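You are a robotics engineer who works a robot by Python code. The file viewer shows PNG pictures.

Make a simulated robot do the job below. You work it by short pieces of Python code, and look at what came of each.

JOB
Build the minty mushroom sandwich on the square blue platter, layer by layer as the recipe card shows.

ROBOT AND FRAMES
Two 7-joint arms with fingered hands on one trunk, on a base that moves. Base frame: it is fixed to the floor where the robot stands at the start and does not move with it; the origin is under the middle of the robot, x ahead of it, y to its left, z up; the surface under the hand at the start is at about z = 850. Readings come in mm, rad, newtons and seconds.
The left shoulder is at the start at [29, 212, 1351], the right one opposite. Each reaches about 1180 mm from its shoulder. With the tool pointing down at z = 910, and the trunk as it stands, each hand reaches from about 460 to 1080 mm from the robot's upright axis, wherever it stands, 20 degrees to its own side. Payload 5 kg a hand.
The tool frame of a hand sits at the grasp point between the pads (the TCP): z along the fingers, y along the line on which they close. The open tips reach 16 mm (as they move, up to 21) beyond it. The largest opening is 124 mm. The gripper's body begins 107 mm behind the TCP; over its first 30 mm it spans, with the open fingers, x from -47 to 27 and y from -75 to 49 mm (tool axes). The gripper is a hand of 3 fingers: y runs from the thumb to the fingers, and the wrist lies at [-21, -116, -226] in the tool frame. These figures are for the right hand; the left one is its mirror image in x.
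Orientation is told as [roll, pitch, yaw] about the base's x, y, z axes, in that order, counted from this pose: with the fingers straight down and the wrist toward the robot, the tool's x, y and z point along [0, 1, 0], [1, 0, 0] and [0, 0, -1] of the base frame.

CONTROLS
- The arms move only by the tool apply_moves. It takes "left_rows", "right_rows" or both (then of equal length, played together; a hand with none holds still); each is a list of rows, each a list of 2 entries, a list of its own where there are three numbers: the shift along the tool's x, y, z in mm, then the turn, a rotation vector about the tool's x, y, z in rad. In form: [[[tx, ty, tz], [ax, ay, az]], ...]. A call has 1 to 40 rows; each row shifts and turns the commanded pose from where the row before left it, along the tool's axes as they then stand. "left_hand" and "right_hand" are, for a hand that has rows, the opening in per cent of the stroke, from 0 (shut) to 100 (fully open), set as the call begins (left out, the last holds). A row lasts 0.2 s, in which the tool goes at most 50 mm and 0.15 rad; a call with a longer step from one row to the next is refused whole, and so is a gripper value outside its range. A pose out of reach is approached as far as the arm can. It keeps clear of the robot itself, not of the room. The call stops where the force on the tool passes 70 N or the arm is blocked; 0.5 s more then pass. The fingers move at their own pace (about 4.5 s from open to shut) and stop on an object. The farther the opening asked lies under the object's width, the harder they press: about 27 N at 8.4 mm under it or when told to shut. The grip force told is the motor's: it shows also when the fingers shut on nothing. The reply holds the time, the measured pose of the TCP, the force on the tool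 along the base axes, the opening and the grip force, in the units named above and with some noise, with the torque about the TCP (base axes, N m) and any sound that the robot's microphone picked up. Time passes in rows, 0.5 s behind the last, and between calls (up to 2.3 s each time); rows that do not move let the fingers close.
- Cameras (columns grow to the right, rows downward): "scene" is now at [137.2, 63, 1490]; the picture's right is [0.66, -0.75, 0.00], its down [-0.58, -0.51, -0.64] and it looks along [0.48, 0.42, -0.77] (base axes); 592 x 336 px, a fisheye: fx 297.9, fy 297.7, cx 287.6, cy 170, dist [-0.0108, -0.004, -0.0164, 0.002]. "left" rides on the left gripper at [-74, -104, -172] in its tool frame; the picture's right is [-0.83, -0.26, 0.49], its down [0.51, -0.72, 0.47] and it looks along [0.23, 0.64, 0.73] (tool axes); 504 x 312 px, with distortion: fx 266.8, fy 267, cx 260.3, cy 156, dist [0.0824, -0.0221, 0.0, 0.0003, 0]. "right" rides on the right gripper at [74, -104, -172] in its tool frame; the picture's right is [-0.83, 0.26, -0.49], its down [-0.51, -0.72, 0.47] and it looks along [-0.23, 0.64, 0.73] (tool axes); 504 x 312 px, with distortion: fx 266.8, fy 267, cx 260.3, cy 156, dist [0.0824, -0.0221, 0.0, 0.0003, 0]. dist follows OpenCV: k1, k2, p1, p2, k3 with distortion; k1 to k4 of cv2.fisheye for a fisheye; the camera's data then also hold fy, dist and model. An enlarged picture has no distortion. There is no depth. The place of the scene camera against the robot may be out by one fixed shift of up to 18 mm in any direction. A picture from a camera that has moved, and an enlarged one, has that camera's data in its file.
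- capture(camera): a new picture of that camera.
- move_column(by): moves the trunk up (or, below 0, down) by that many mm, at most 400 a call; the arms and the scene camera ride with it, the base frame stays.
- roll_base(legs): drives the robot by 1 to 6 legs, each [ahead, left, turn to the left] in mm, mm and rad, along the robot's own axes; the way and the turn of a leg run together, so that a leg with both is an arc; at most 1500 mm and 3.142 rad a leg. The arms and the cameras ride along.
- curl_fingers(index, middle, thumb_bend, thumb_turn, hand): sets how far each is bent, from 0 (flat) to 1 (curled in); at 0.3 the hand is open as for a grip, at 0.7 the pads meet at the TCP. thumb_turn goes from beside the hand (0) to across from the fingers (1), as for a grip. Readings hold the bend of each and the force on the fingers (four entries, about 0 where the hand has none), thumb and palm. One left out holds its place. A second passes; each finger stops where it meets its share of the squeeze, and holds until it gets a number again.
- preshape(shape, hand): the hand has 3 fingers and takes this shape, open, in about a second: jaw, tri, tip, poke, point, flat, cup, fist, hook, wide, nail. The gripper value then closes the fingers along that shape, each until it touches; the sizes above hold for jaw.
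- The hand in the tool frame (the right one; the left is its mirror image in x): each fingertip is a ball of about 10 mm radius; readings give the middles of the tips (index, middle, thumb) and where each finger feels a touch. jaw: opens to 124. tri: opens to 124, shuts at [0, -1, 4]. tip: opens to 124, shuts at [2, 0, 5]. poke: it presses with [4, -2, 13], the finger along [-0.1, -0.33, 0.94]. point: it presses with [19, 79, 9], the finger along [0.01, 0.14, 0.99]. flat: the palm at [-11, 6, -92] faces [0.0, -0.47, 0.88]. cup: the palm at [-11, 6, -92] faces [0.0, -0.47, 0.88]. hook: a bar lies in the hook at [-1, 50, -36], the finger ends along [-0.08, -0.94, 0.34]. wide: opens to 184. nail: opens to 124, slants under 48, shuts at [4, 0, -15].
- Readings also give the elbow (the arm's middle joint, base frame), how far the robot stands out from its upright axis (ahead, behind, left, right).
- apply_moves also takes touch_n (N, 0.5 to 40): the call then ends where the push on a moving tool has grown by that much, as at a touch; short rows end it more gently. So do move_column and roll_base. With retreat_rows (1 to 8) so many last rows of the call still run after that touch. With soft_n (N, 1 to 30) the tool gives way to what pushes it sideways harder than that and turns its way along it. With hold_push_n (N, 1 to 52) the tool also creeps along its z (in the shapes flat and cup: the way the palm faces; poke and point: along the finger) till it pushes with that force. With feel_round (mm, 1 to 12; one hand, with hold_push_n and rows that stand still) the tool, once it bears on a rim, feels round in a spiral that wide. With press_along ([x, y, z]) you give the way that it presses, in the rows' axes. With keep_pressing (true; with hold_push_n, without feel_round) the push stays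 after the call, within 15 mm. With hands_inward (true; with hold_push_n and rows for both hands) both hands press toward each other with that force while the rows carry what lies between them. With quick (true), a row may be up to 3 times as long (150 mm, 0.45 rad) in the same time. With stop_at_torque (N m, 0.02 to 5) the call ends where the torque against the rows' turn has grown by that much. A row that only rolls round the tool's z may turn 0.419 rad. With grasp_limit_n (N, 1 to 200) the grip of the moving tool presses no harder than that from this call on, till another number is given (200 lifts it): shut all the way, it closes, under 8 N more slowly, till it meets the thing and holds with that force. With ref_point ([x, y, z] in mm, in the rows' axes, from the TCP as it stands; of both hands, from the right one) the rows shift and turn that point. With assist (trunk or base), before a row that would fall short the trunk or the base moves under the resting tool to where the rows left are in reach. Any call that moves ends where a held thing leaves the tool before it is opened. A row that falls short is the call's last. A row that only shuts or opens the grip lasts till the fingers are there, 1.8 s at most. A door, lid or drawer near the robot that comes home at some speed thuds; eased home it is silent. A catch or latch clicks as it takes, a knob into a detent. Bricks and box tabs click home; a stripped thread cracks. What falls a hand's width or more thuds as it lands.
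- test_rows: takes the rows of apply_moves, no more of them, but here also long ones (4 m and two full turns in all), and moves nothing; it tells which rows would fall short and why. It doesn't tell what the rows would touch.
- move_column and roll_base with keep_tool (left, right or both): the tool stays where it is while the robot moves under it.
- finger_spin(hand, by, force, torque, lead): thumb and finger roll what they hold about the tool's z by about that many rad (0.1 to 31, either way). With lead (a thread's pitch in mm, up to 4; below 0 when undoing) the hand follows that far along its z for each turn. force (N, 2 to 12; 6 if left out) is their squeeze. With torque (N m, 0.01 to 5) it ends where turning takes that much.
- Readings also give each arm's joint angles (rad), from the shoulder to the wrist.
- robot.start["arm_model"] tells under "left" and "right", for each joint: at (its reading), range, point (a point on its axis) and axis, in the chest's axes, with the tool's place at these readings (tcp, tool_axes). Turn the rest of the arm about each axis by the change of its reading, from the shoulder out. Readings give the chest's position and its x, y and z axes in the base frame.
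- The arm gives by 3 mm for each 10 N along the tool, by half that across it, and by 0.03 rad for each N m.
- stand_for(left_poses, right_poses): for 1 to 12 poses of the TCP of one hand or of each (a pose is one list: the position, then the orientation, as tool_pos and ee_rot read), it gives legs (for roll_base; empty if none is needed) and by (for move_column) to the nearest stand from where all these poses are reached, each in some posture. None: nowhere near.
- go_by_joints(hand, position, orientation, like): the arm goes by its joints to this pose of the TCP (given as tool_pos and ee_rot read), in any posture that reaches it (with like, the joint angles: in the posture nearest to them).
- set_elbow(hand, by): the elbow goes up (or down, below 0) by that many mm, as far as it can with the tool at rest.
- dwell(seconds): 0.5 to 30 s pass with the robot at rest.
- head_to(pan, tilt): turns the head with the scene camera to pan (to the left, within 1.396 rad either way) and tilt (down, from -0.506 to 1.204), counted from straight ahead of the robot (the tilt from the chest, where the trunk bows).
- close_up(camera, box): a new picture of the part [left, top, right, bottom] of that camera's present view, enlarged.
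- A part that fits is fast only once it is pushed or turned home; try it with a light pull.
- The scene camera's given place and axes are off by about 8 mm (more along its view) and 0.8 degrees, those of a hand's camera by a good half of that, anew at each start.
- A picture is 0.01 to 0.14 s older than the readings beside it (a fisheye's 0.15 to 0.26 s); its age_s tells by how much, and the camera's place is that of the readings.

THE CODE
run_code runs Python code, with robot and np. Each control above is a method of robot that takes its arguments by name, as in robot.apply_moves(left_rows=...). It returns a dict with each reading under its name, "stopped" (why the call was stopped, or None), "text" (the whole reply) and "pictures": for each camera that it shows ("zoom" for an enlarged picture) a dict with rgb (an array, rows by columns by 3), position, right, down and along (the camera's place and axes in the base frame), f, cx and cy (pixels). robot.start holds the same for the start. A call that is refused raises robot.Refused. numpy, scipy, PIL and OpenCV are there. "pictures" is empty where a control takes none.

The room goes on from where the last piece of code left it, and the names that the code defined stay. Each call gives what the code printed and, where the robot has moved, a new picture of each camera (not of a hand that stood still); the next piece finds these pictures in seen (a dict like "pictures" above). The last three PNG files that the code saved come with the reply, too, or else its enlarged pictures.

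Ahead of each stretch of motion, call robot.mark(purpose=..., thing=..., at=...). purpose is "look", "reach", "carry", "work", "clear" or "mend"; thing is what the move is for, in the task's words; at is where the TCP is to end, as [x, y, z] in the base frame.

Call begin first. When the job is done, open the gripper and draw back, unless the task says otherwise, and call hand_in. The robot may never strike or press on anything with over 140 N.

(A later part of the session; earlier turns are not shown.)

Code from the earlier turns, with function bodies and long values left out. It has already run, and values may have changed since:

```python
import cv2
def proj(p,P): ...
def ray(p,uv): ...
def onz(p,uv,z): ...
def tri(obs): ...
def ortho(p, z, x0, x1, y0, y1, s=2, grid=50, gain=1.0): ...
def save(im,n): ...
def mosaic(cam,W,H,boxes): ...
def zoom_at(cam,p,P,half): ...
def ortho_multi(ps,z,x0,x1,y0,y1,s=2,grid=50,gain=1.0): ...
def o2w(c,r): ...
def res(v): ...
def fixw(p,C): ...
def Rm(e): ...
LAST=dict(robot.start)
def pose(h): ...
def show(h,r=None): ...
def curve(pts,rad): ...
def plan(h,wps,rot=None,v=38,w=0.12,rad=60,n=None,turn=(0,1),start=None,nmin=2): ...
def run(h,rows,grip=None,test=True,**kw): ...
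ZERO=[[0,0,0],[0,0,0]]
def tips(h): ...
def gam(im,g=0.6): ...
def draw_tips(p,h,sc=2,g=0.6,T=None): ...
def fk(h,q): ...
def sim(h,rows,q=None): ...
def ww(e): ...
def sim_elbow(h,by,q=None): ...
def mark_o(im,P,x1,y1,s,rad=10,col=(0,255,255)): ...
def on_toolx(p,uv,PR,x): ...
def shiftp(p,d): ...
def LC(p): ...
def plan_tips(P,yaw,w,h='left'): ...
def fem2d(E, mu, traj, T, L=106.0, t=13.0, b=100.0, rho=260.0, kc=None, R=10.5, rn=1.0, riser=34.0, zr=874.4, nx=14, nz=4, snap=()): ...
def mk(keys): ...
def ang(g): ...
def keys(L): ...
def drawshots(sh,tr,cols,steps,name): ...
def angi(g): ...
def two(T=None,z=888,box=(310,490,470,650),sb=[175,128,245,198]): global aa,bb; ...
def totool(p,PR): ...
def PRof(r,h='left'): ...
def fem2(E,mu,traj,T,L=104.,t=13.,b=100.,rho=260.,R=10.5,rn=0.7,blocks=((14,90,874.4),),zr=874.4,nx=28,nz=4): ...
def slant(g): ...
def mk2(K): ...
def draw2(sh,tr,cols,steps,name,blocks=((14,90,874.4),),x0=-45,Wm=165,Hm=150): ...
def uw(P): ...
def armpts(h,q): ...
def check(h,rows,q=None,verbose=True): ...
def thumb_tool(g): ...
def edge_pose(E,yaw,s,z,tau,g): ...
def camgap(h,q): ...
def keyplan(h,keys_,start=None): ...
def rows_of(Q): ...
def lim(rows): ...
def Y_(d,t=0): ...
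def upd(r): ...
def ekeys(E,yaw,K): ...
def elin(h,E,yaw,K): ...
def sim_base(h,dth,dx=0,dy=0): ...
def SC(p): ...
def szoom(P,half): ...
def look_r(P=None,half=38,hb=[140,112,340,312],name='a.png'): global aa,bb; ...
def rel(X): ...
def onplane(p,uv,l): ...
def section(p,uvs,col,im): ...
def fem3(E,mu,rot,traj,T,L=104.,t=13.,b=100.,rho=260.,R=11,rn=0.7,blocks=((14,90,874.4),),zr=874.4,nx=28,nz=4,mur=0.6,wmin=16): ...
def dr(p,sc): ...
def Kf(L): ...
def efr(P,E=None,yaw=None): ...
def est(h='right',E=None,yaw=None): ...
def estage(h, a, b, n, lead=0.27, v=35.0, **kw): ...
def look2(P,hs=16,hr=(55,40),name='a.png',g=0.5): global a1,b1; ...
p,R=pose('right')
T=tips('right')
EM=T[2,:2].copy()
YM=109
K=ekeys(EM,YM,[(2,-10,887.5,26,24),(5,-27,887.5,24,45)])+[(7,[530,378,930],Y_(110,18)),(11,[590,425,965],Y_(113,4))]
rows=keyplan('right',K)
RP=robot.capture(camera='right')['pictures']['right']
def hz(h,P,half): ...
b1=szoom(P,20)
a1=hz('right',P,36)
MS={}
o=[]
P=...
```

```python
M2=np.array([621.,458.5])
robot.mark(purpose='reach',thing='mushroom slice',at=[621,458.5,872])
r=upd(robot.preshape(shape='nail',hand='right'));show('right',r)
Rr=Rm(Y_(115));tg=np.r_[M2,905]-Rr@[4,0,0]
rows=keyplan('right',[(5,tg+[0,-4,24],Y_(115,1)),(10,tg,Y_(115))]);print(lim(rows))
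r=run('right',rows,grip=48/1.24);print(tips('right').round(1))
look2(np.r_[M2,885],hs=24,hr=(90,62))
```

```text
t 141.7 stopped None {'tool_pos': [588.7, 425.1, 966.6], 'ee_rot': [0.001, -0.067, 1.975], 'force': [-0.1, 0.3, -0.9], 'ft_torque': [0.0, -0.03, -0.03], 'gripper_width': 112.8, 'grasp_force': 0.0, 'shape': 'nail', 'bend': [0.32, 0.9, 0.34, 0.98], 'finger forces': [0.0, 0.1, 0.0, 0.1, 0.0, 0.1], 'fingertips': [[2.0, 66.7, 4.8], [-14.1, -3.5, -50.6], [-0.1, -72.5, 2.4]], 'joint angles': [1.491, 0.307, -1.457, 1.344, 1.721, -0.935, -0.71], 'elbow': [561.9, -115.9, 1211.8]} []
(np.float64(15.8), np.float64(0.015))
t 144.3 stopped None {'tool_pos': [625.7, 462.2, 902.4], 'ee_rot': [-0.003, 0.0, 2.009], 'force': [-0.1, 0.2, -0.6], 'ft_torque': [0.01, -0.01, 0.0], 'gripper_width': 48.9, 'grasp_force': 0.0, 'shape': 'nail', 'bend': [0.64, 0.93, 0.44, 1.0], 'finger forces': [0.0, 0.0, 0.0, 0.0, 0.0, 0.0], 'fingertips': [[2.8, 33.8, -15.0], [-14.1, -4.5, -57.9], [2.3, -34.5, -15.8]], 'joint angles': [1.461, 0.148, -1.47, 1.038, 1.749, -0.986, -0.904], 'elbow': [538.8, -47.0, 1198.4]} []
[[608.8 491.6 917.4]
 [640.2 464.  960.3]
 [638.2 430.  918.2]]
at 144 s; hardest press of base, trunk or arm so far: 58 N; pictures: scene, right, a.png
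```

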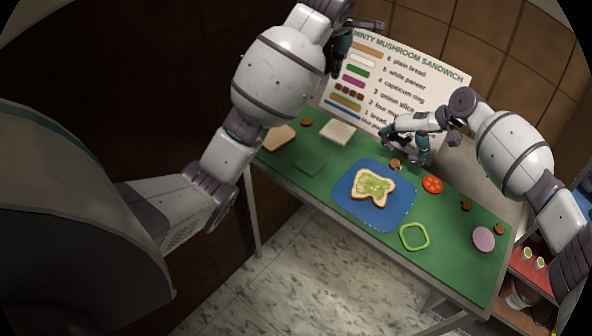

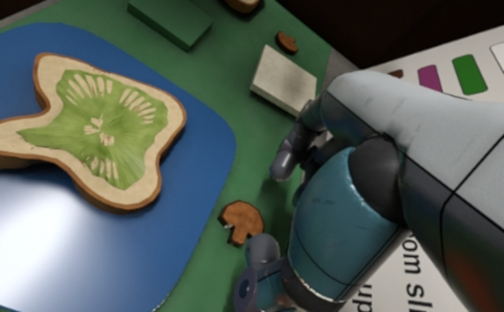

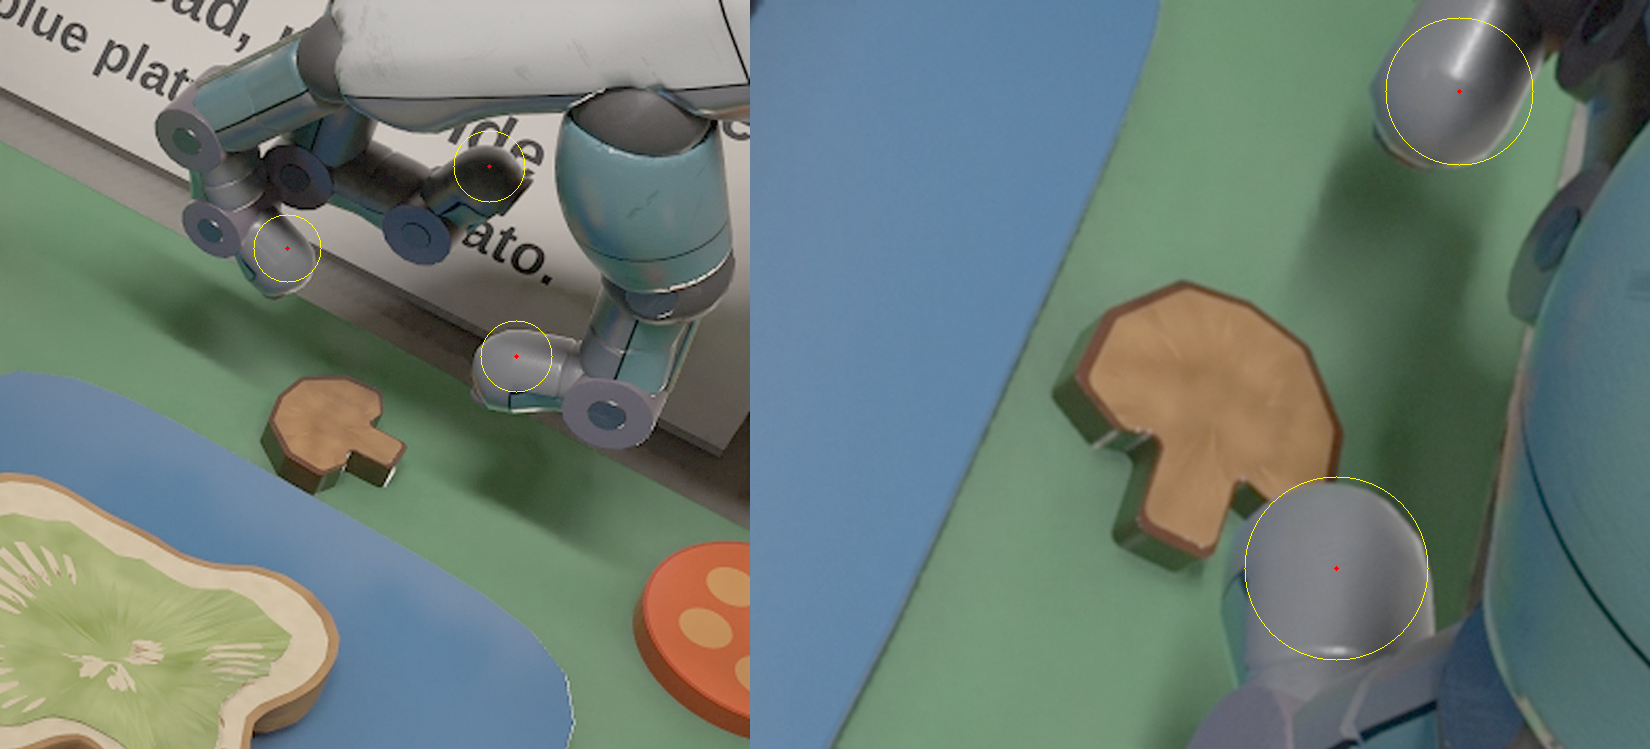

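```python
def oview(ps,z,P,half=45,s=6,T=None,grid=10,g=0.5):
    o=[]
    for p in ps:
        for zz in np.atleast_1d(z):
            x0,x1,y0,y1=int(P[0]-half),int(P[0]-half)+2*half,int(P[1]-half),int(P[1]-half)+2*half
            im=np.ascontiguousarray(gam(ortho_multi([p],zz,x0,x1,y0,y1,s=s,grid=grid),g))
            if T is not None:
                for t in T:
                    cc=(int((y1-t[1])*s),int((x1-t[0])*s));cv2.circle(im,cc,int(10*s),(255,255,0),1);cv2.circle(im,cc,2,(255,0,0),-1)
            o.append(im)
    return np.hstack(o)
T=tips('right')[[0,2]]
save(oview([a1,b1,SC(b1)],872,M2,T=np.vstack([T,T.mean(0)])),'o.png')
```

```text
at 144 s; hardest press of base, trunk or arm so far: 58 N; pictures: o.png
```

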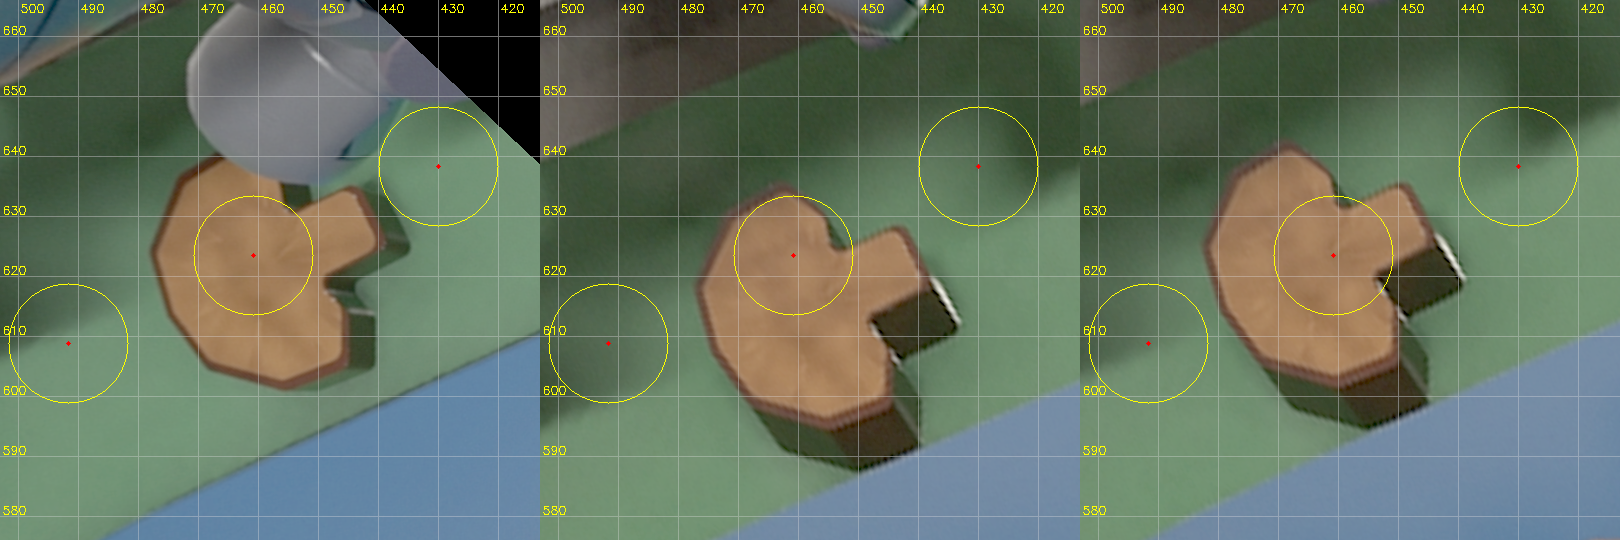

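```python
p,R=pose('right');T=tips('right')[[0,2]].mean(0)
tg=p+np.r_[np.array([622.6,458.8])-T[:2],880-T[2]]
r=run('right',keyplan('right',[(4,tg,Y_(114.5))]));print(tips('right').round(1))
look2(np.r_[M2,875],hs=24,hr=(80,56),name='b.png')
r=run('right',[ZERO]*4,hold_push_n=3,test=False);print(tips('right').round(1))
look2(np.r_[M2,875],hs=24,hr=(80,56))
```

```text
t 145.5 stopped None {'tool_pos': [623.9, 457.2, 865.8], 'ee_rot': [-0.003, 0.0, 1.999], 'force': [0.2, -0.4, 0.1], 'ft_torque': [-0.01, 0.05, 0.03], 'gripper_width': 48.9, 'grasp_force': 0.0, 'shape': 'nail', 'bend': [0.64, 0.93, 0.44, 1.0], 'finger forces': [0.0, 0.1, 0.0, 0.0, 0.0, 0.0], 'fingertips': [[2.8, 33.8, -15.0], [-14.1, -4.5, -57.9], [2.3, -34.5, -15.8]], 'joint angles': [1.414, 0.138, -1.464, 1.004, 1.728, -0.96, -0.934], 'elbow': [529.6, -42.2, 1173.5]} []
[[607.3 486.8 880.8]
 [638.4 458.9 923.7]
 [636.1 424.8 881.6]]
t 146.5 stopped None {'tool_pos': [624.2, 458.2, 859.2], 'ee_rot': [-0.003, 0.0, 1.999], 'force': [-1.4, 1.3, 0.4], 'mean force': [0.1, -0.06, -0.06], 'ft_torque': [-0.02, 0.01, -0.02], 'gripper_width': 48.9, 'grasp_force': 0.0, 'shape': 'nail', 'bend': [0.64, 0.93, 0.44, 1.0], 'finger forces': [0.1, 0.1, 0.0, 0.0, 0.0, 0.0], 'fingertips': [[2.8, 33.8, -15.0], [-14.1, -4.5, -57.9], [2.3, -34.5, -15.8]], 'joint angles': [1.408, 0.134, -1.464, 0.995, 1.728, -0.958, -0.942], 'elbow': [530.8, -42.6, 1171.1]} []
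[[607.6 487.8 874.2]
 [638.7 459.9 917.1]
 [636.4 425.8 875. ]]
at 147 s; hardest press of base, trunk or arm so far: 58 N; pictures: scene, right, b.png, a.png
```

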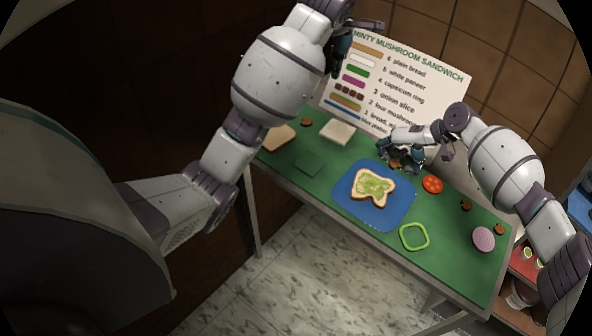

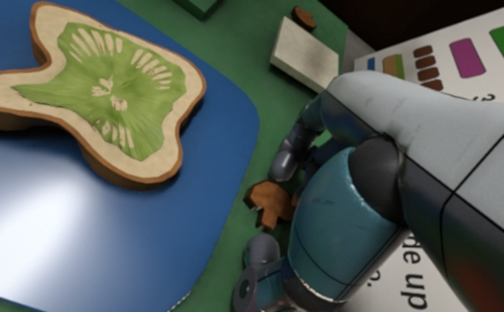

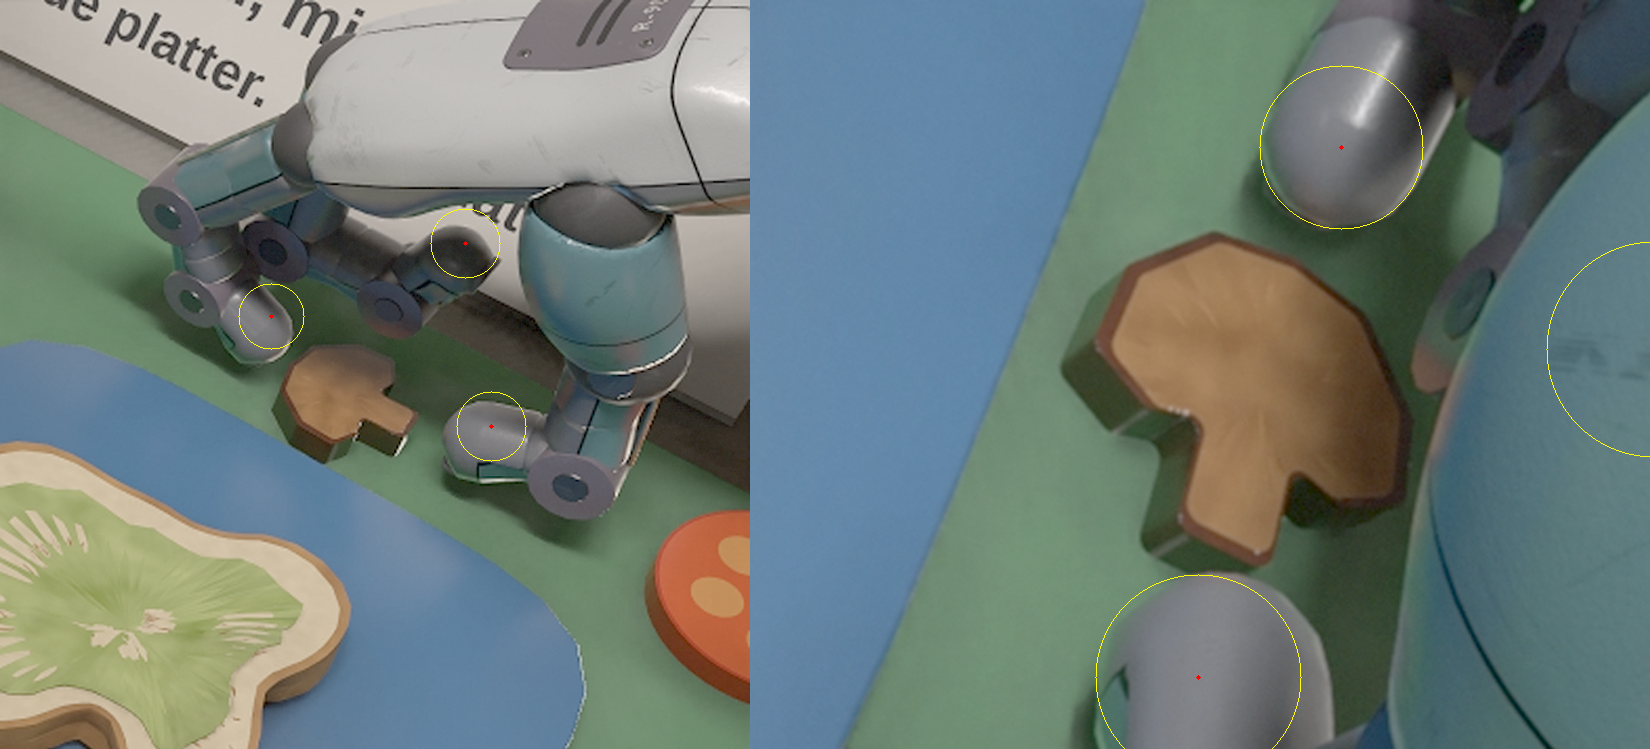

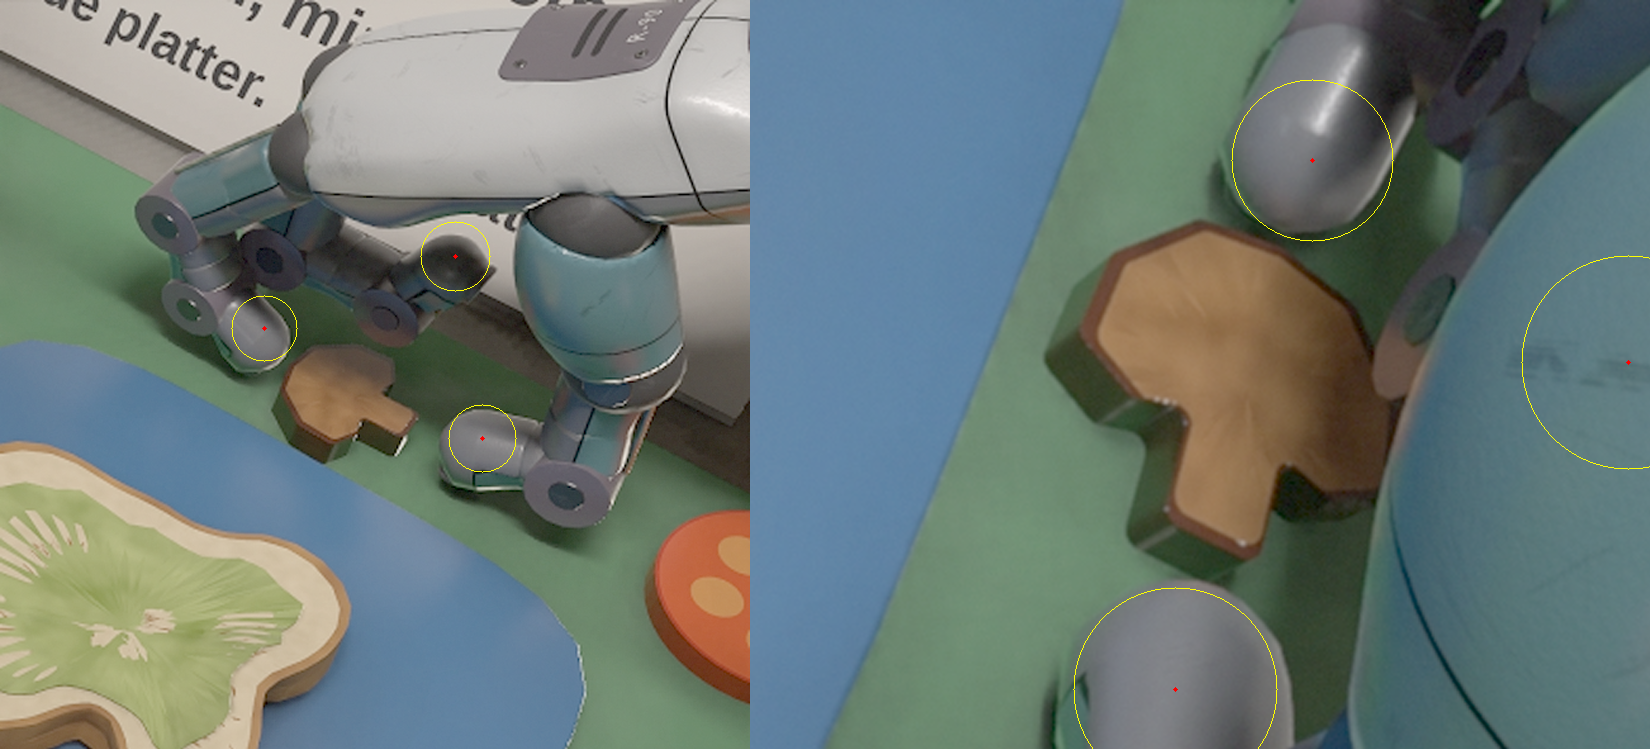

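```python
r=run('right',[[[0,0.4,2],[0,0,0]]]*4,touch_n=2,test=False);print(tips('right').round(1))
r=run('right',[ZERO]*7,grip=28/1.24,grasp_limit_n=5,hold_push_n=3,test=False);print(tips('right').round(1))
look2(np.r_[M2,875],hs=24,hr=(80,56))
```

```text
t 147.7 stopped stopped in row 3 (right hand): the force on the tool changed by as much as was asked; the commanded pose now lies on the row's line, as far along as the tool got {'tool_pos': [622.4, 458.6, 858.3], 'ee_rot': [-0.003, 0.0, 1.999], 'force': [0.7, -0.1, 0.2], 'ft_torque': [-0.01, -0.06, -0.02], 'gripper_width': 48.4, 'grasp_force': 0.1, 'shape': 'nail', 'bend': [0.64, 0.93, 0.44, 1.0], 'finger forces': [0.4, 0.0, 0.0, 0.1, 0.1, 0.0], 'fingertips': [[3.8, 34.4, -15.1], [-14.1, -4.5, -57.9], [2.3, -34.5, -15.8]], 'touch': [[8.2, 29.4, -3.9], None, None], 'joint angles': [1.403, 0.131, -1.461, 0.99, 1.726, -0.958, -0.946], 'elbow': [524.8, -40.1, 1170.1]} []
[[604.6 488.3 873.4]
 [636.9 460.3 916.2]
 [634.6 426.2 874.1]]
t 150.4 stopped None {'tool_pos': [622.1, 458.8, 858.0], 'ee_rot': [-0.003, 0.0, 1.999], 'force': [0.2, -0.2, 3.7], 'mean force': [-0.23, 0.12, 3.11], 'ft_torque': [-0.01, 0.03, 0.0], 'gripper_width': 27.4, 'grasp_force': 0.6, 'shape': 'nail', 'bend': [0.71, 0.94, 0.5, 1.0], 'finger forces': [0.9, 0.0, 0.1, 0.1, 0.0, 0.0], 'fingertips': [[4.1, 23.6, -13.8], [-13.1, -3.9, -59.9], [3.1, -25.5, -16.5]], 'touch': [[8.2, 17.0, -4.2], None, None], 'joint angles': [1.403, 0.131, -1.461, 0.988, 1.724, -0.958, -0.948], 'elbow': [524.8, -40.1, 1170.1]} []
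[[608.5 478.5 871.8]
 [635.5 460.6 917.9]
 [629.8 434.3 874.5]]
at 150 s; hardest press of base, trunk or arm so far: 58 N; pictures: scene, right, a.png
```

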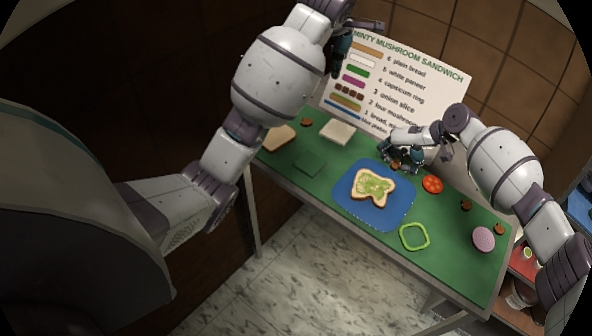

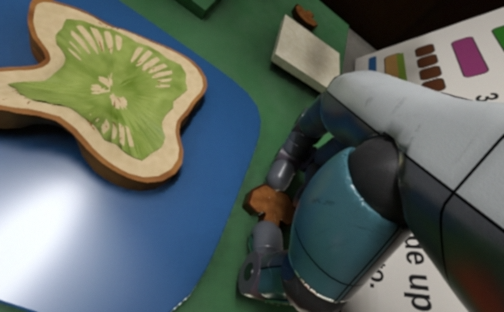

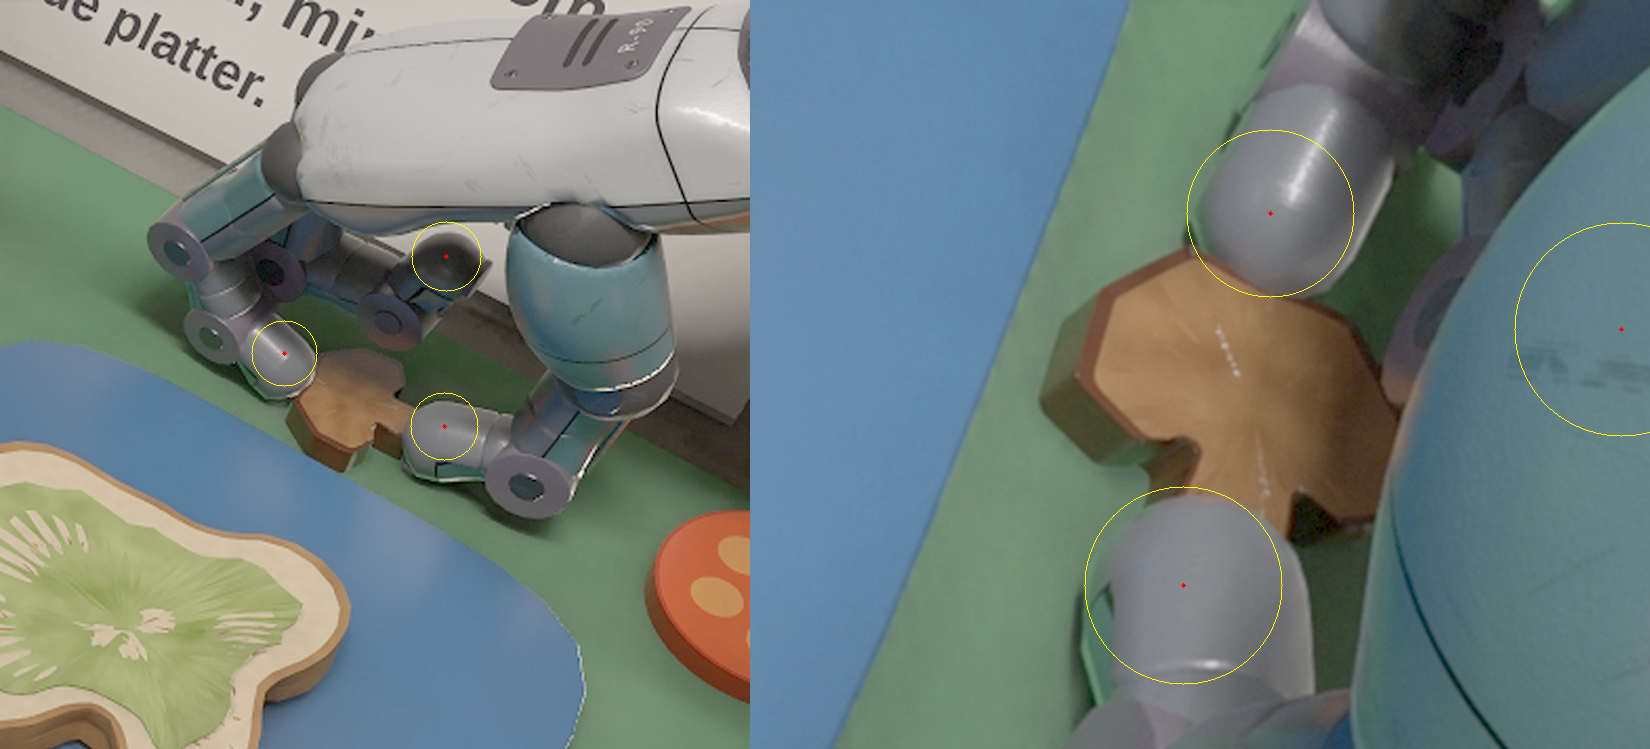

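```python
RP2=robot.capture(camera='right')['pictures']['right']
def zmatch(pa,pb,P,half,zs,s=2):
    out=[]
    for z in zs:
        ims=[ortho_multi([p],z,P[0]-half,P[0]+half,P[1]-half,P[1]+half,s=s,grid=0).astype(np.float32) for p in (pa,pb)]
        f=[np.log(i[...,2]+5) for i in ims];f=[x-cv2.GaussianBlur(x,(0,0),6*s) for x in f];f=[cv2.GaussianBlur(x,(0,0),0.7*s) for x in f]
        out.append(np.corrcoef(f[0].ravel(),f[1].ravel())[0,1])
    i=int(np.argmax(out));return zs[i],round(out[i],2)
for P in [(500,410),(470,420),(495,448),(525,398),(492,380),(530,410)]:
    print(P,zmatch(RP,RP2,P,14,np.arange(868,898,0.5)))
save(np.vstack([oview([p],[876,881,886],(500,413),half=80,s=3,grid=20) for p in (RP,RP2)]),'o.png')
```

```text
(500, 410) (np.float64(888.5), np.float64(0.87))
(470, 420) (np.float64(891.0), np.float64(0.72))
(495, 448) (np.float64(890.5), np.float64(0.85))
(525, 398) (np.float64(889.5), np.float64(0.8))
(492, 380) (np.float64(892.0), np.float64(0.41))
(530, 410) (np.float64(887.0), np.float64(0.72))
at 150 s; hardest press of base, trunk or arm so far: 58 N; pictures: o.png
```

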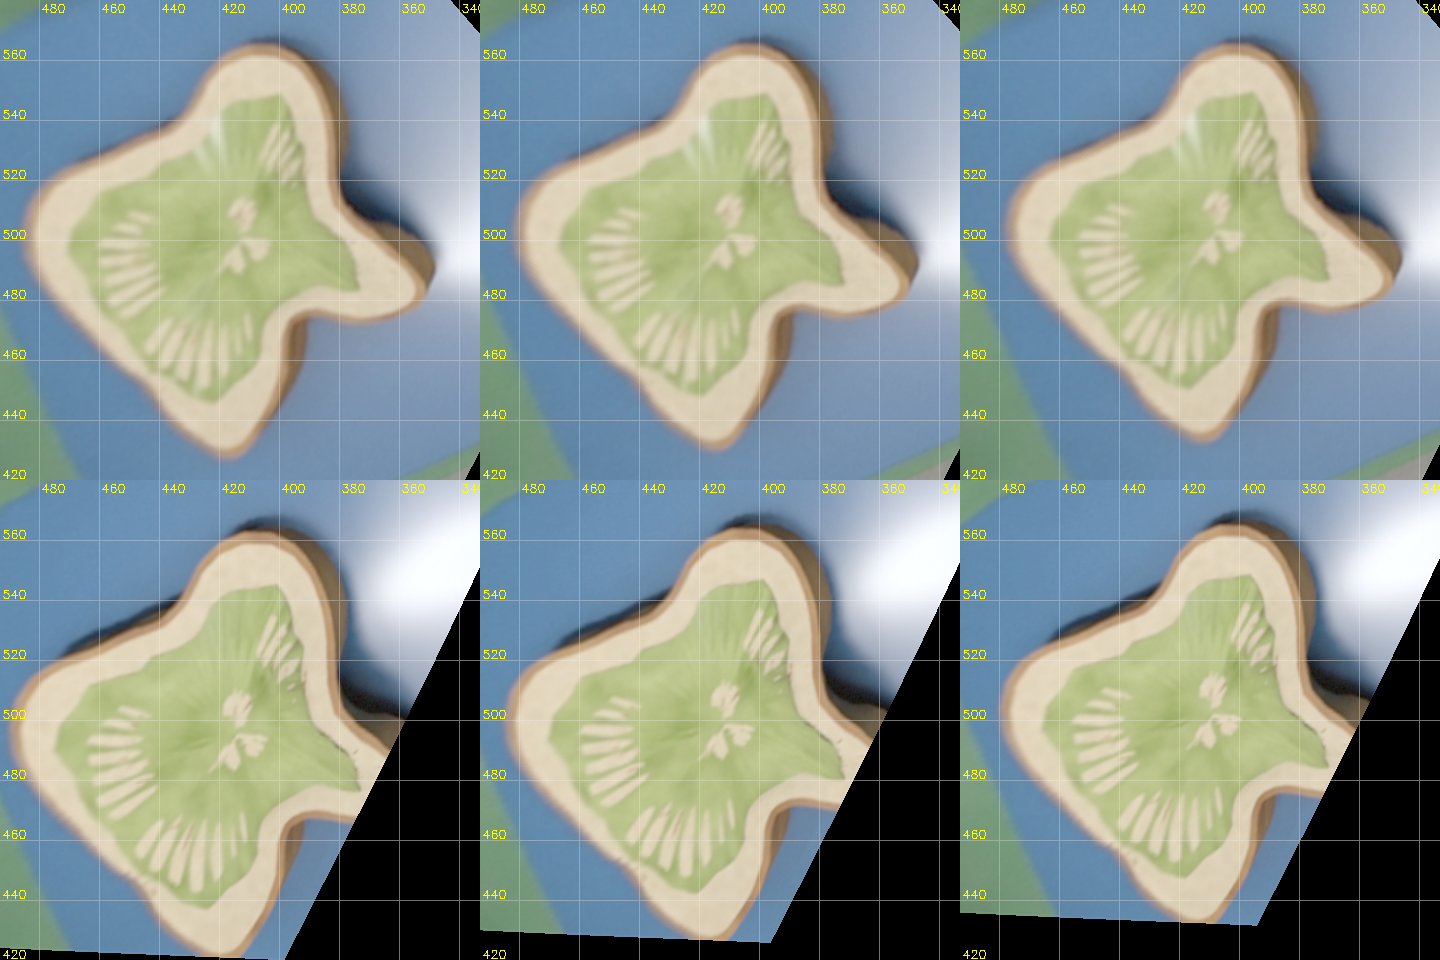

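```python
def tcp_for(h,P,z,rot):
    ft=np.array(LAST[h+'_fingertips']);m=(ft[0]+ft[2])/2
    q=np.r_[P,0]-Rm(rot)@m;q[2]=z;return q
PA,PB,PC,PD=np.array([469.,413]),np.array([505.,442]),np.array([533.,403]),np.array([496.,378])
tg=tcp_for('right',PA,884,Y_(88))
robot.mark(purpose='carry',thing='mushroom slice',at=[float(x) for x in tg])
p,R=pose('right')
rows=keyplan('right',[(3,p+[-1,0,22],Y_(114)),(5,p+[-20,-6,46],Y_(110)),(10,tg+[18,5,24],Y_(91)),(14,tg,Y_(88))]);print(lim(rows))
r=run('right',rows);print(tips('right').round(1))
look2(np.r_[PA,895],hs=30,hr=(90,62))
```

```text
(np.float64(29.5), np.float64(0.083))
t 153.7 stopped None {'tool_pos': [474.5, 415.5, 882.8], 'ee_rot': [0.005, -0.001, 1.533], 'force': [0.4, -0.1, 0.3], 'ft_torque': [-0.01, -0.02, 0.0], 'gripper_width': 27.4, 'grasp_force': 0.0, 'shape': 'nail', 'bend': [0.71, 0.94, 0.5, 1.0], 'finger forces': [0.0, 0.1, 0.0, 0.1, 0.1, 0.1], 'fingertips': [[4.1, 23.6, -13.8], [-13.3, -4.1, -58.8], [2.6, -25.7, -15.6]], 'joint angles': [1.424, 0.337, -1.63, 1.688, 0.997, -0.815, 0.339], 'elbow': [552.1, -133.8, 1182.7]} []
[[471.4 439.2 896.6]
 [487.9 410.8 941.5]
 [471.  389.9 898.4]]
at 154 s; hardest press of base, trunk or arm so far: 58 N; pictures: scene, right, a.png
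```

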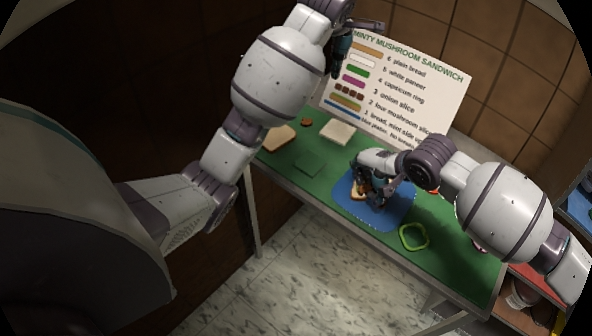

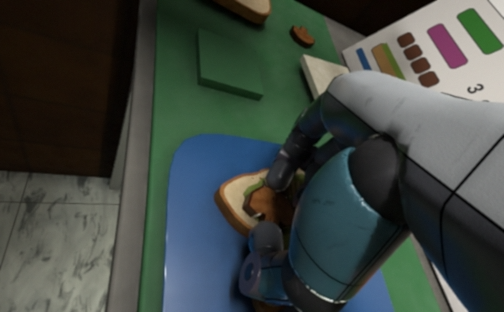

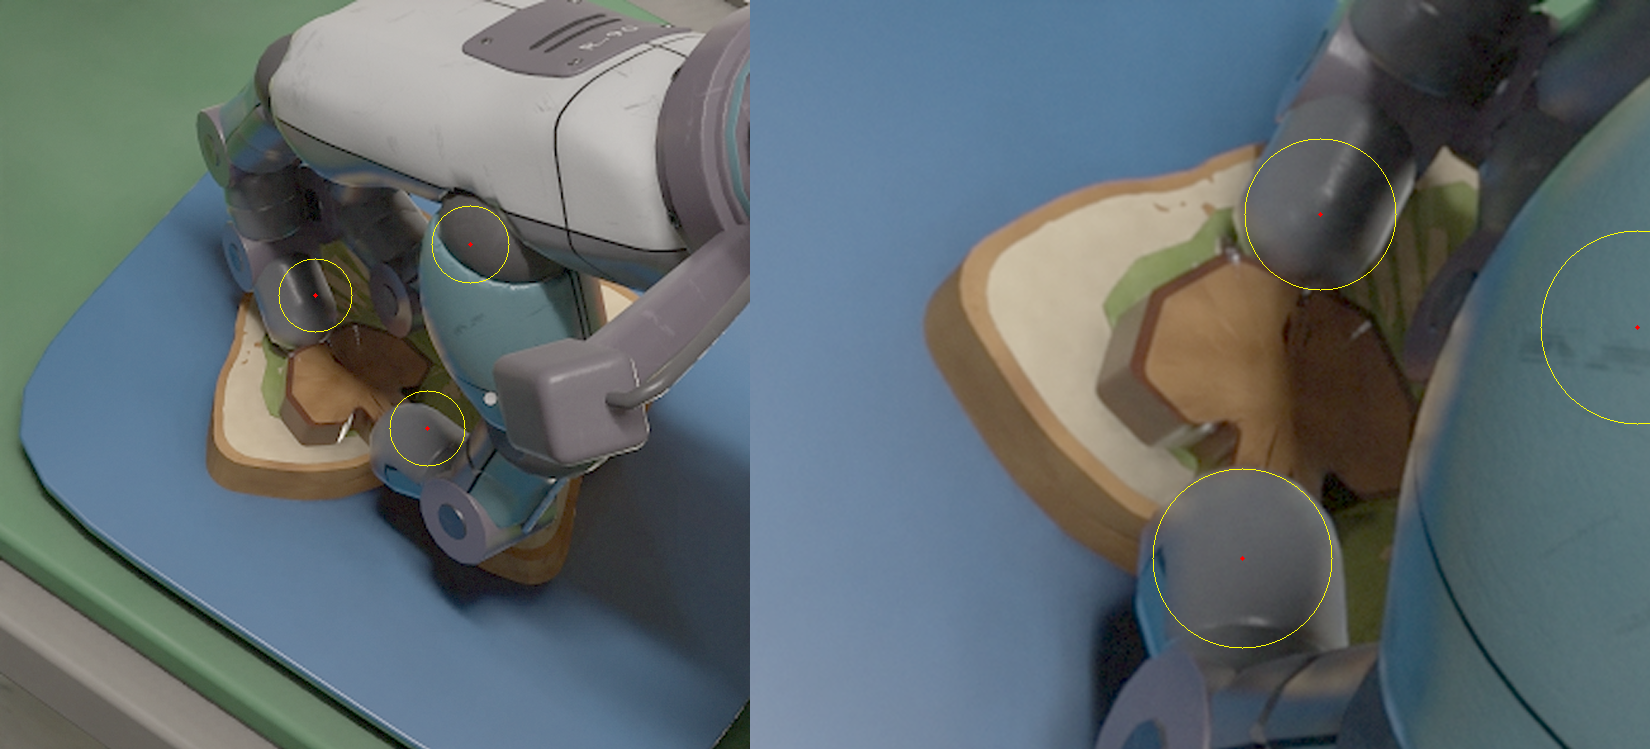

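```python
M3=np.array([728.5,242.])
p,R=pose('right')
robot.mark(purpose='clear',thing='mushroom slice',at=[float(x) for x in p+[4,-2,26]])
r=run('right',keyplan('right',[(2,p+[0,0,1.5],Y_(88)),(5,p+[4,-2,26],Y_(88))]),grip=48/1.24,grasp_limit_n=10)
tg=tcp_for('right',M3,888,Y_(96))
robot.mark(purpose='reach',thing='mushroom slice',at=[float(tg[0]),float(tg[1]),858])
p,R=pose('right')
rows=keyplan('right',[(3,p+[45,-28,18],Y_(89)),(9,tg+[-25,17,28],Y_(95)),(12,tg,Y_(96))]);print(lim(rows))
r=run('right',rows);print(tips('right').round(1))
look2(np.r_[M3,880],hs=24,hr=(90,62))
T=tips('right')[[0,2]]
b2=szoom(np.array([501,409,890.]),30)
save(np.hstack([oview([a1],872,M3,T=np.vstack([T,T.mean(0)])),cv2.resize(gam(b2['rgb']),(540,540))]),'o.png')
```

```text
t 155.0 stopped None {'tool_pos': [479.2, 411.3, 909.4], 'ee_rot': [-0.002, 0.005, 1.535], 'force': [0.0, -0.7, 0.6], 'ft_torque': [-0.01, 0.03, 0.01], 'gripper_width': 48.2, 'grasp_force': 0.1, 'shape': 'nail', 'bend': [0.64, 0.93, 0.44, 1.0], 'finger forces': [0.0, 0.0, 0.0, 0.0, 0.0, 0.0], 'fingertips': [[3.0, 34.0, -15.5], [-13.4, -4.4, -56.4], [3.3, -35.2, -15.0]], 'joint angles': [1.452, 0.349, -1.611, 1.721, 1.018, -0.852, 0.34], 'elbow': [555.9, -139.5, 1192.5]} []
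(np.float64(45.3), np.float64(0.021))
t 157.8 stopped None {'tool_pos': [729.2, 243.6, 887.6], 'ee_rot': [0.001, -0.007, 1.672], 'force': [-0.8, -0.2, -0.6], 'ft_torque': [0.01, 0.03, -0.02], 'gripper_width': 48.2, 'grasp_force': 0.1, 'shape': 'nail', 'bend': [0.64, 0.93, 0.44, 1.0], 'finger forces': [0.0, 0.0, 0.0, 0.0, 0.0, 0.0], 'fingertips': [[3.0, 34.0, -15.5], [-13.4, -4.4, -56.4], [3.3, -35.2, -15.0]], 'joint angles': [1.431, 0.592, -1.485, 1.347, 1.703, -0.838, -0.698], 'elbow': [558.0, -253.9, 1201.8]} []
[[722.8 277.  903.3]
 [743.1 240.2 944. ]
 [729.5 208.1 902.4]]
at 158 s; hardest press of base, trunk or arm so far: 58 N; pictures: scene, right, a.png, o.png
```

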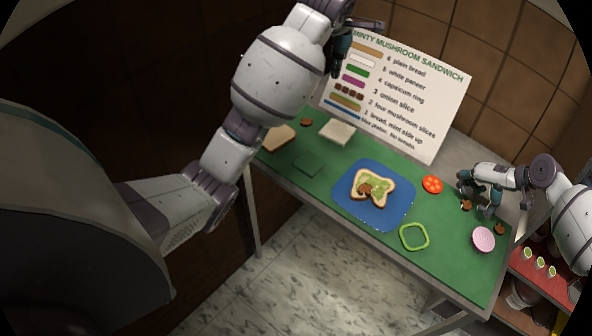

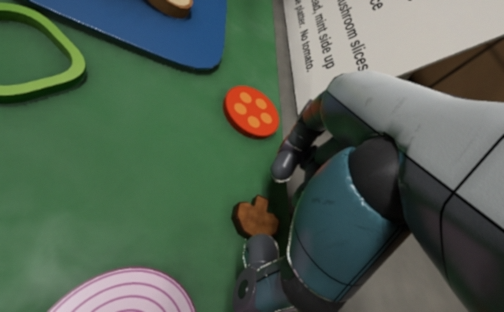

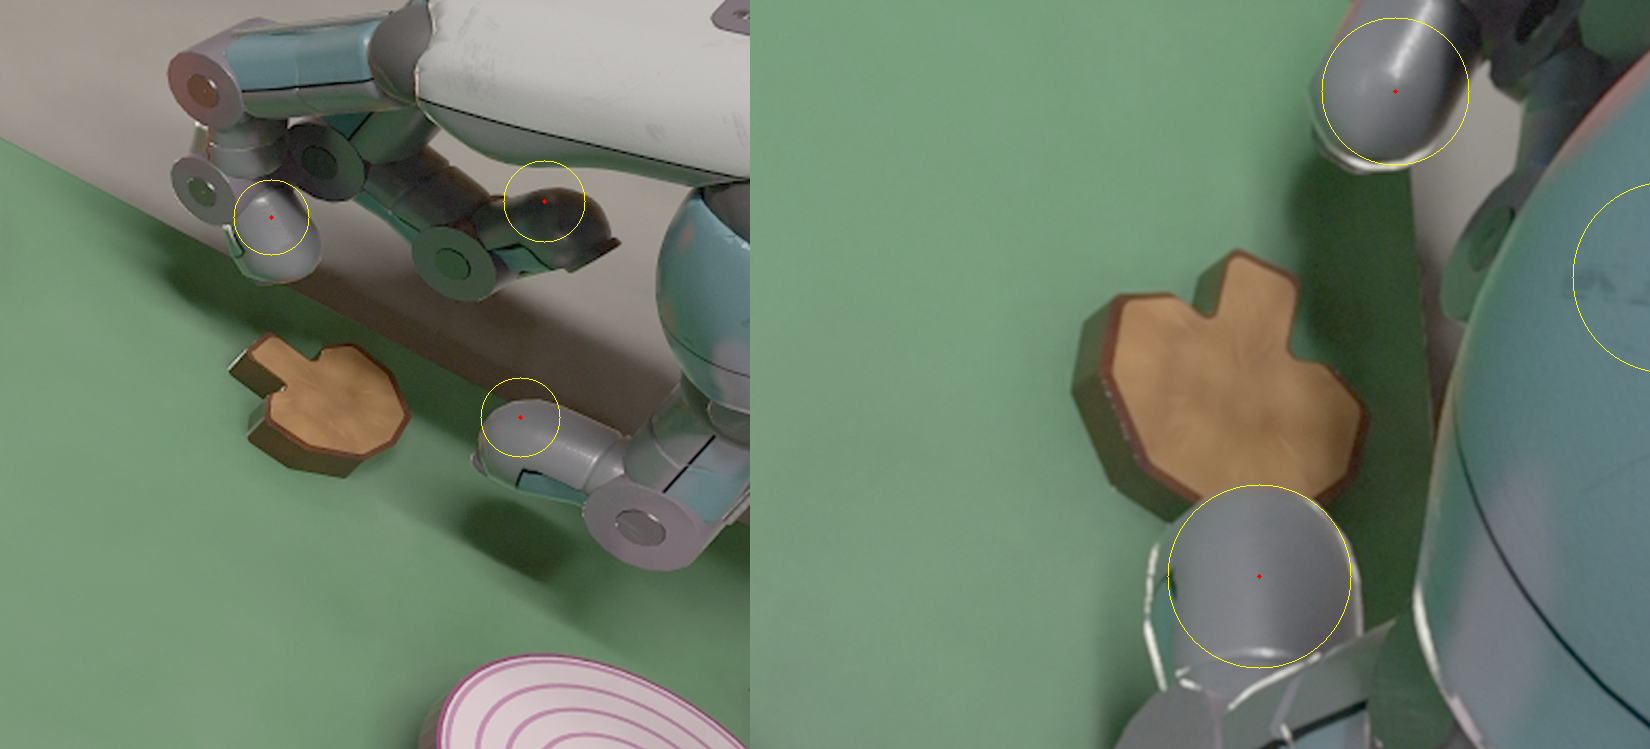

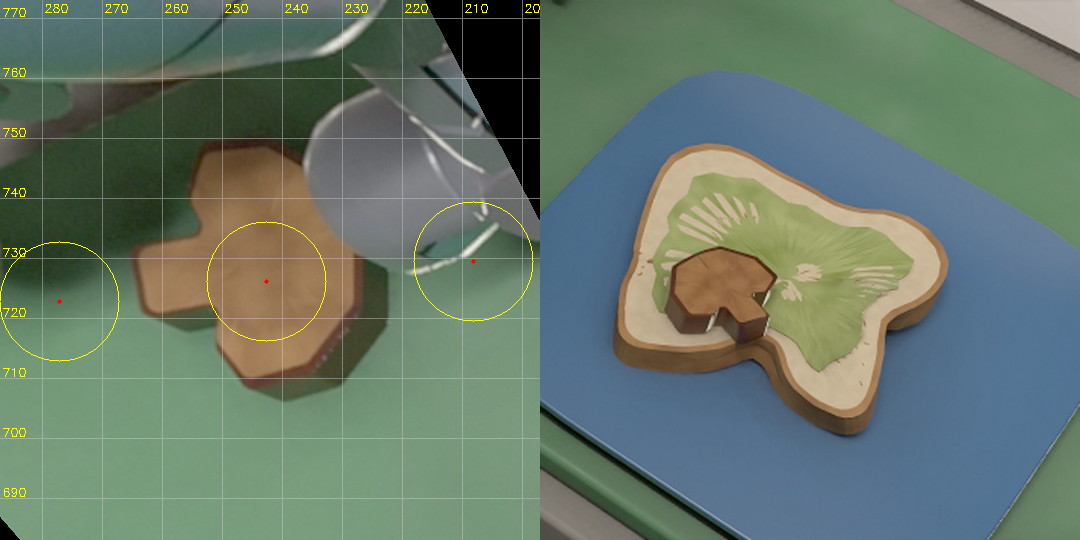

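```python
def pick(h,M,yaw,z=858.3,g=30,n=5):
    tg=tcp_for(h,M,z,Y_(yaw));p,R=pose(h)
    r=run(h,keyplan(h,[(n-2,tg+[0,0,0.25*(p[2]-z)],Y_(yaw)),(n,tg,Y_(yaw))]));print(tips(h).round(1).tolist())
    if r['stopped'] or abs(r[h+'_force'][2])>5: raise RuntimeError('contact')
    r=run(h,[ZERO]*2,grip=g/1.24,grasp_limit_n=8,test=False);print(tips(h).round(1).tolist())
M3=np.array([728.3,245.3])
pick('right',M3,96)
look2(np.r_[M3,875],hs=24,hr=(80,56))
```

```text
t 159.1 stopped None {'tool_pos': [732.7, 246.5, 857.9], 'ee_rot': [0.001, 0.001, 1.68], 'force': [0.3, 0.3, 1.7], 'ft_torque': [0.01, 0.01, 0.0], 'gripper_width': 48.3, 'grasp_force': 0.1, 'shape': 'nail', 'bend': [0.64, 0.93, 0.44, 1.0], 'finger forces': [1.0, 0.1, 0.0, 0.1, 0.0, 0.1], 'fingertips': [[3.0, 34.0, -15.5], [-13.4, -4.4, -56.4], [3.3, -35.2, -15.0]], 'touch': [[7.8, 29.4, -4.0], None, None], 'joint angles': [1.408, 0.559, -1.496, 1.281, 1.724, -0.826, -0.756], 'elbow': [555.2, -239.9, 1189.4]} []
[[726.0, 280.0, 873.4], [746.5, 243.6, 914.3], [733.3, 211.2, 872.9]]
t 160.8 stopped None {'tool_pos': [732.8, 246.0, 858.3], 'ee_rot': [0.001, 0.001, 1.679], 'force': [0.0, -0.4, 2.3], 'mean force': [-0.06, 0.81, 1.74], 'ft_torque': [-0.03, 0.0, 0.02], 'gripper_width': 27.7, 'grasp_force': 1.9, 'shape': 'nail', 'bend': [0.72, 0.97, 0.5, 1.0], 'finger forces': [0.0, 0.0, 0.0, 0.0, 0.0, 0.1], 'fingertips': [[5.0, 22.2, -14.0], [-13.2, -5.8, -65.5], [3.4, -25.1, -17.2]], 'joint angles': [1.408, 0.559, -1.497, 1.283, 1.723, -0.826, -0.756], 'elbow': [555.2, -239.9, 1189.4]} []
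[[725.4, 267.5, 872.3], [746.6, 241.7, 923.8], [732.1, 220.7, 875.5]]
at 161 s; hardest press of base, trunk or arm so far: 58 N; pictures: scene, right, a.png
```

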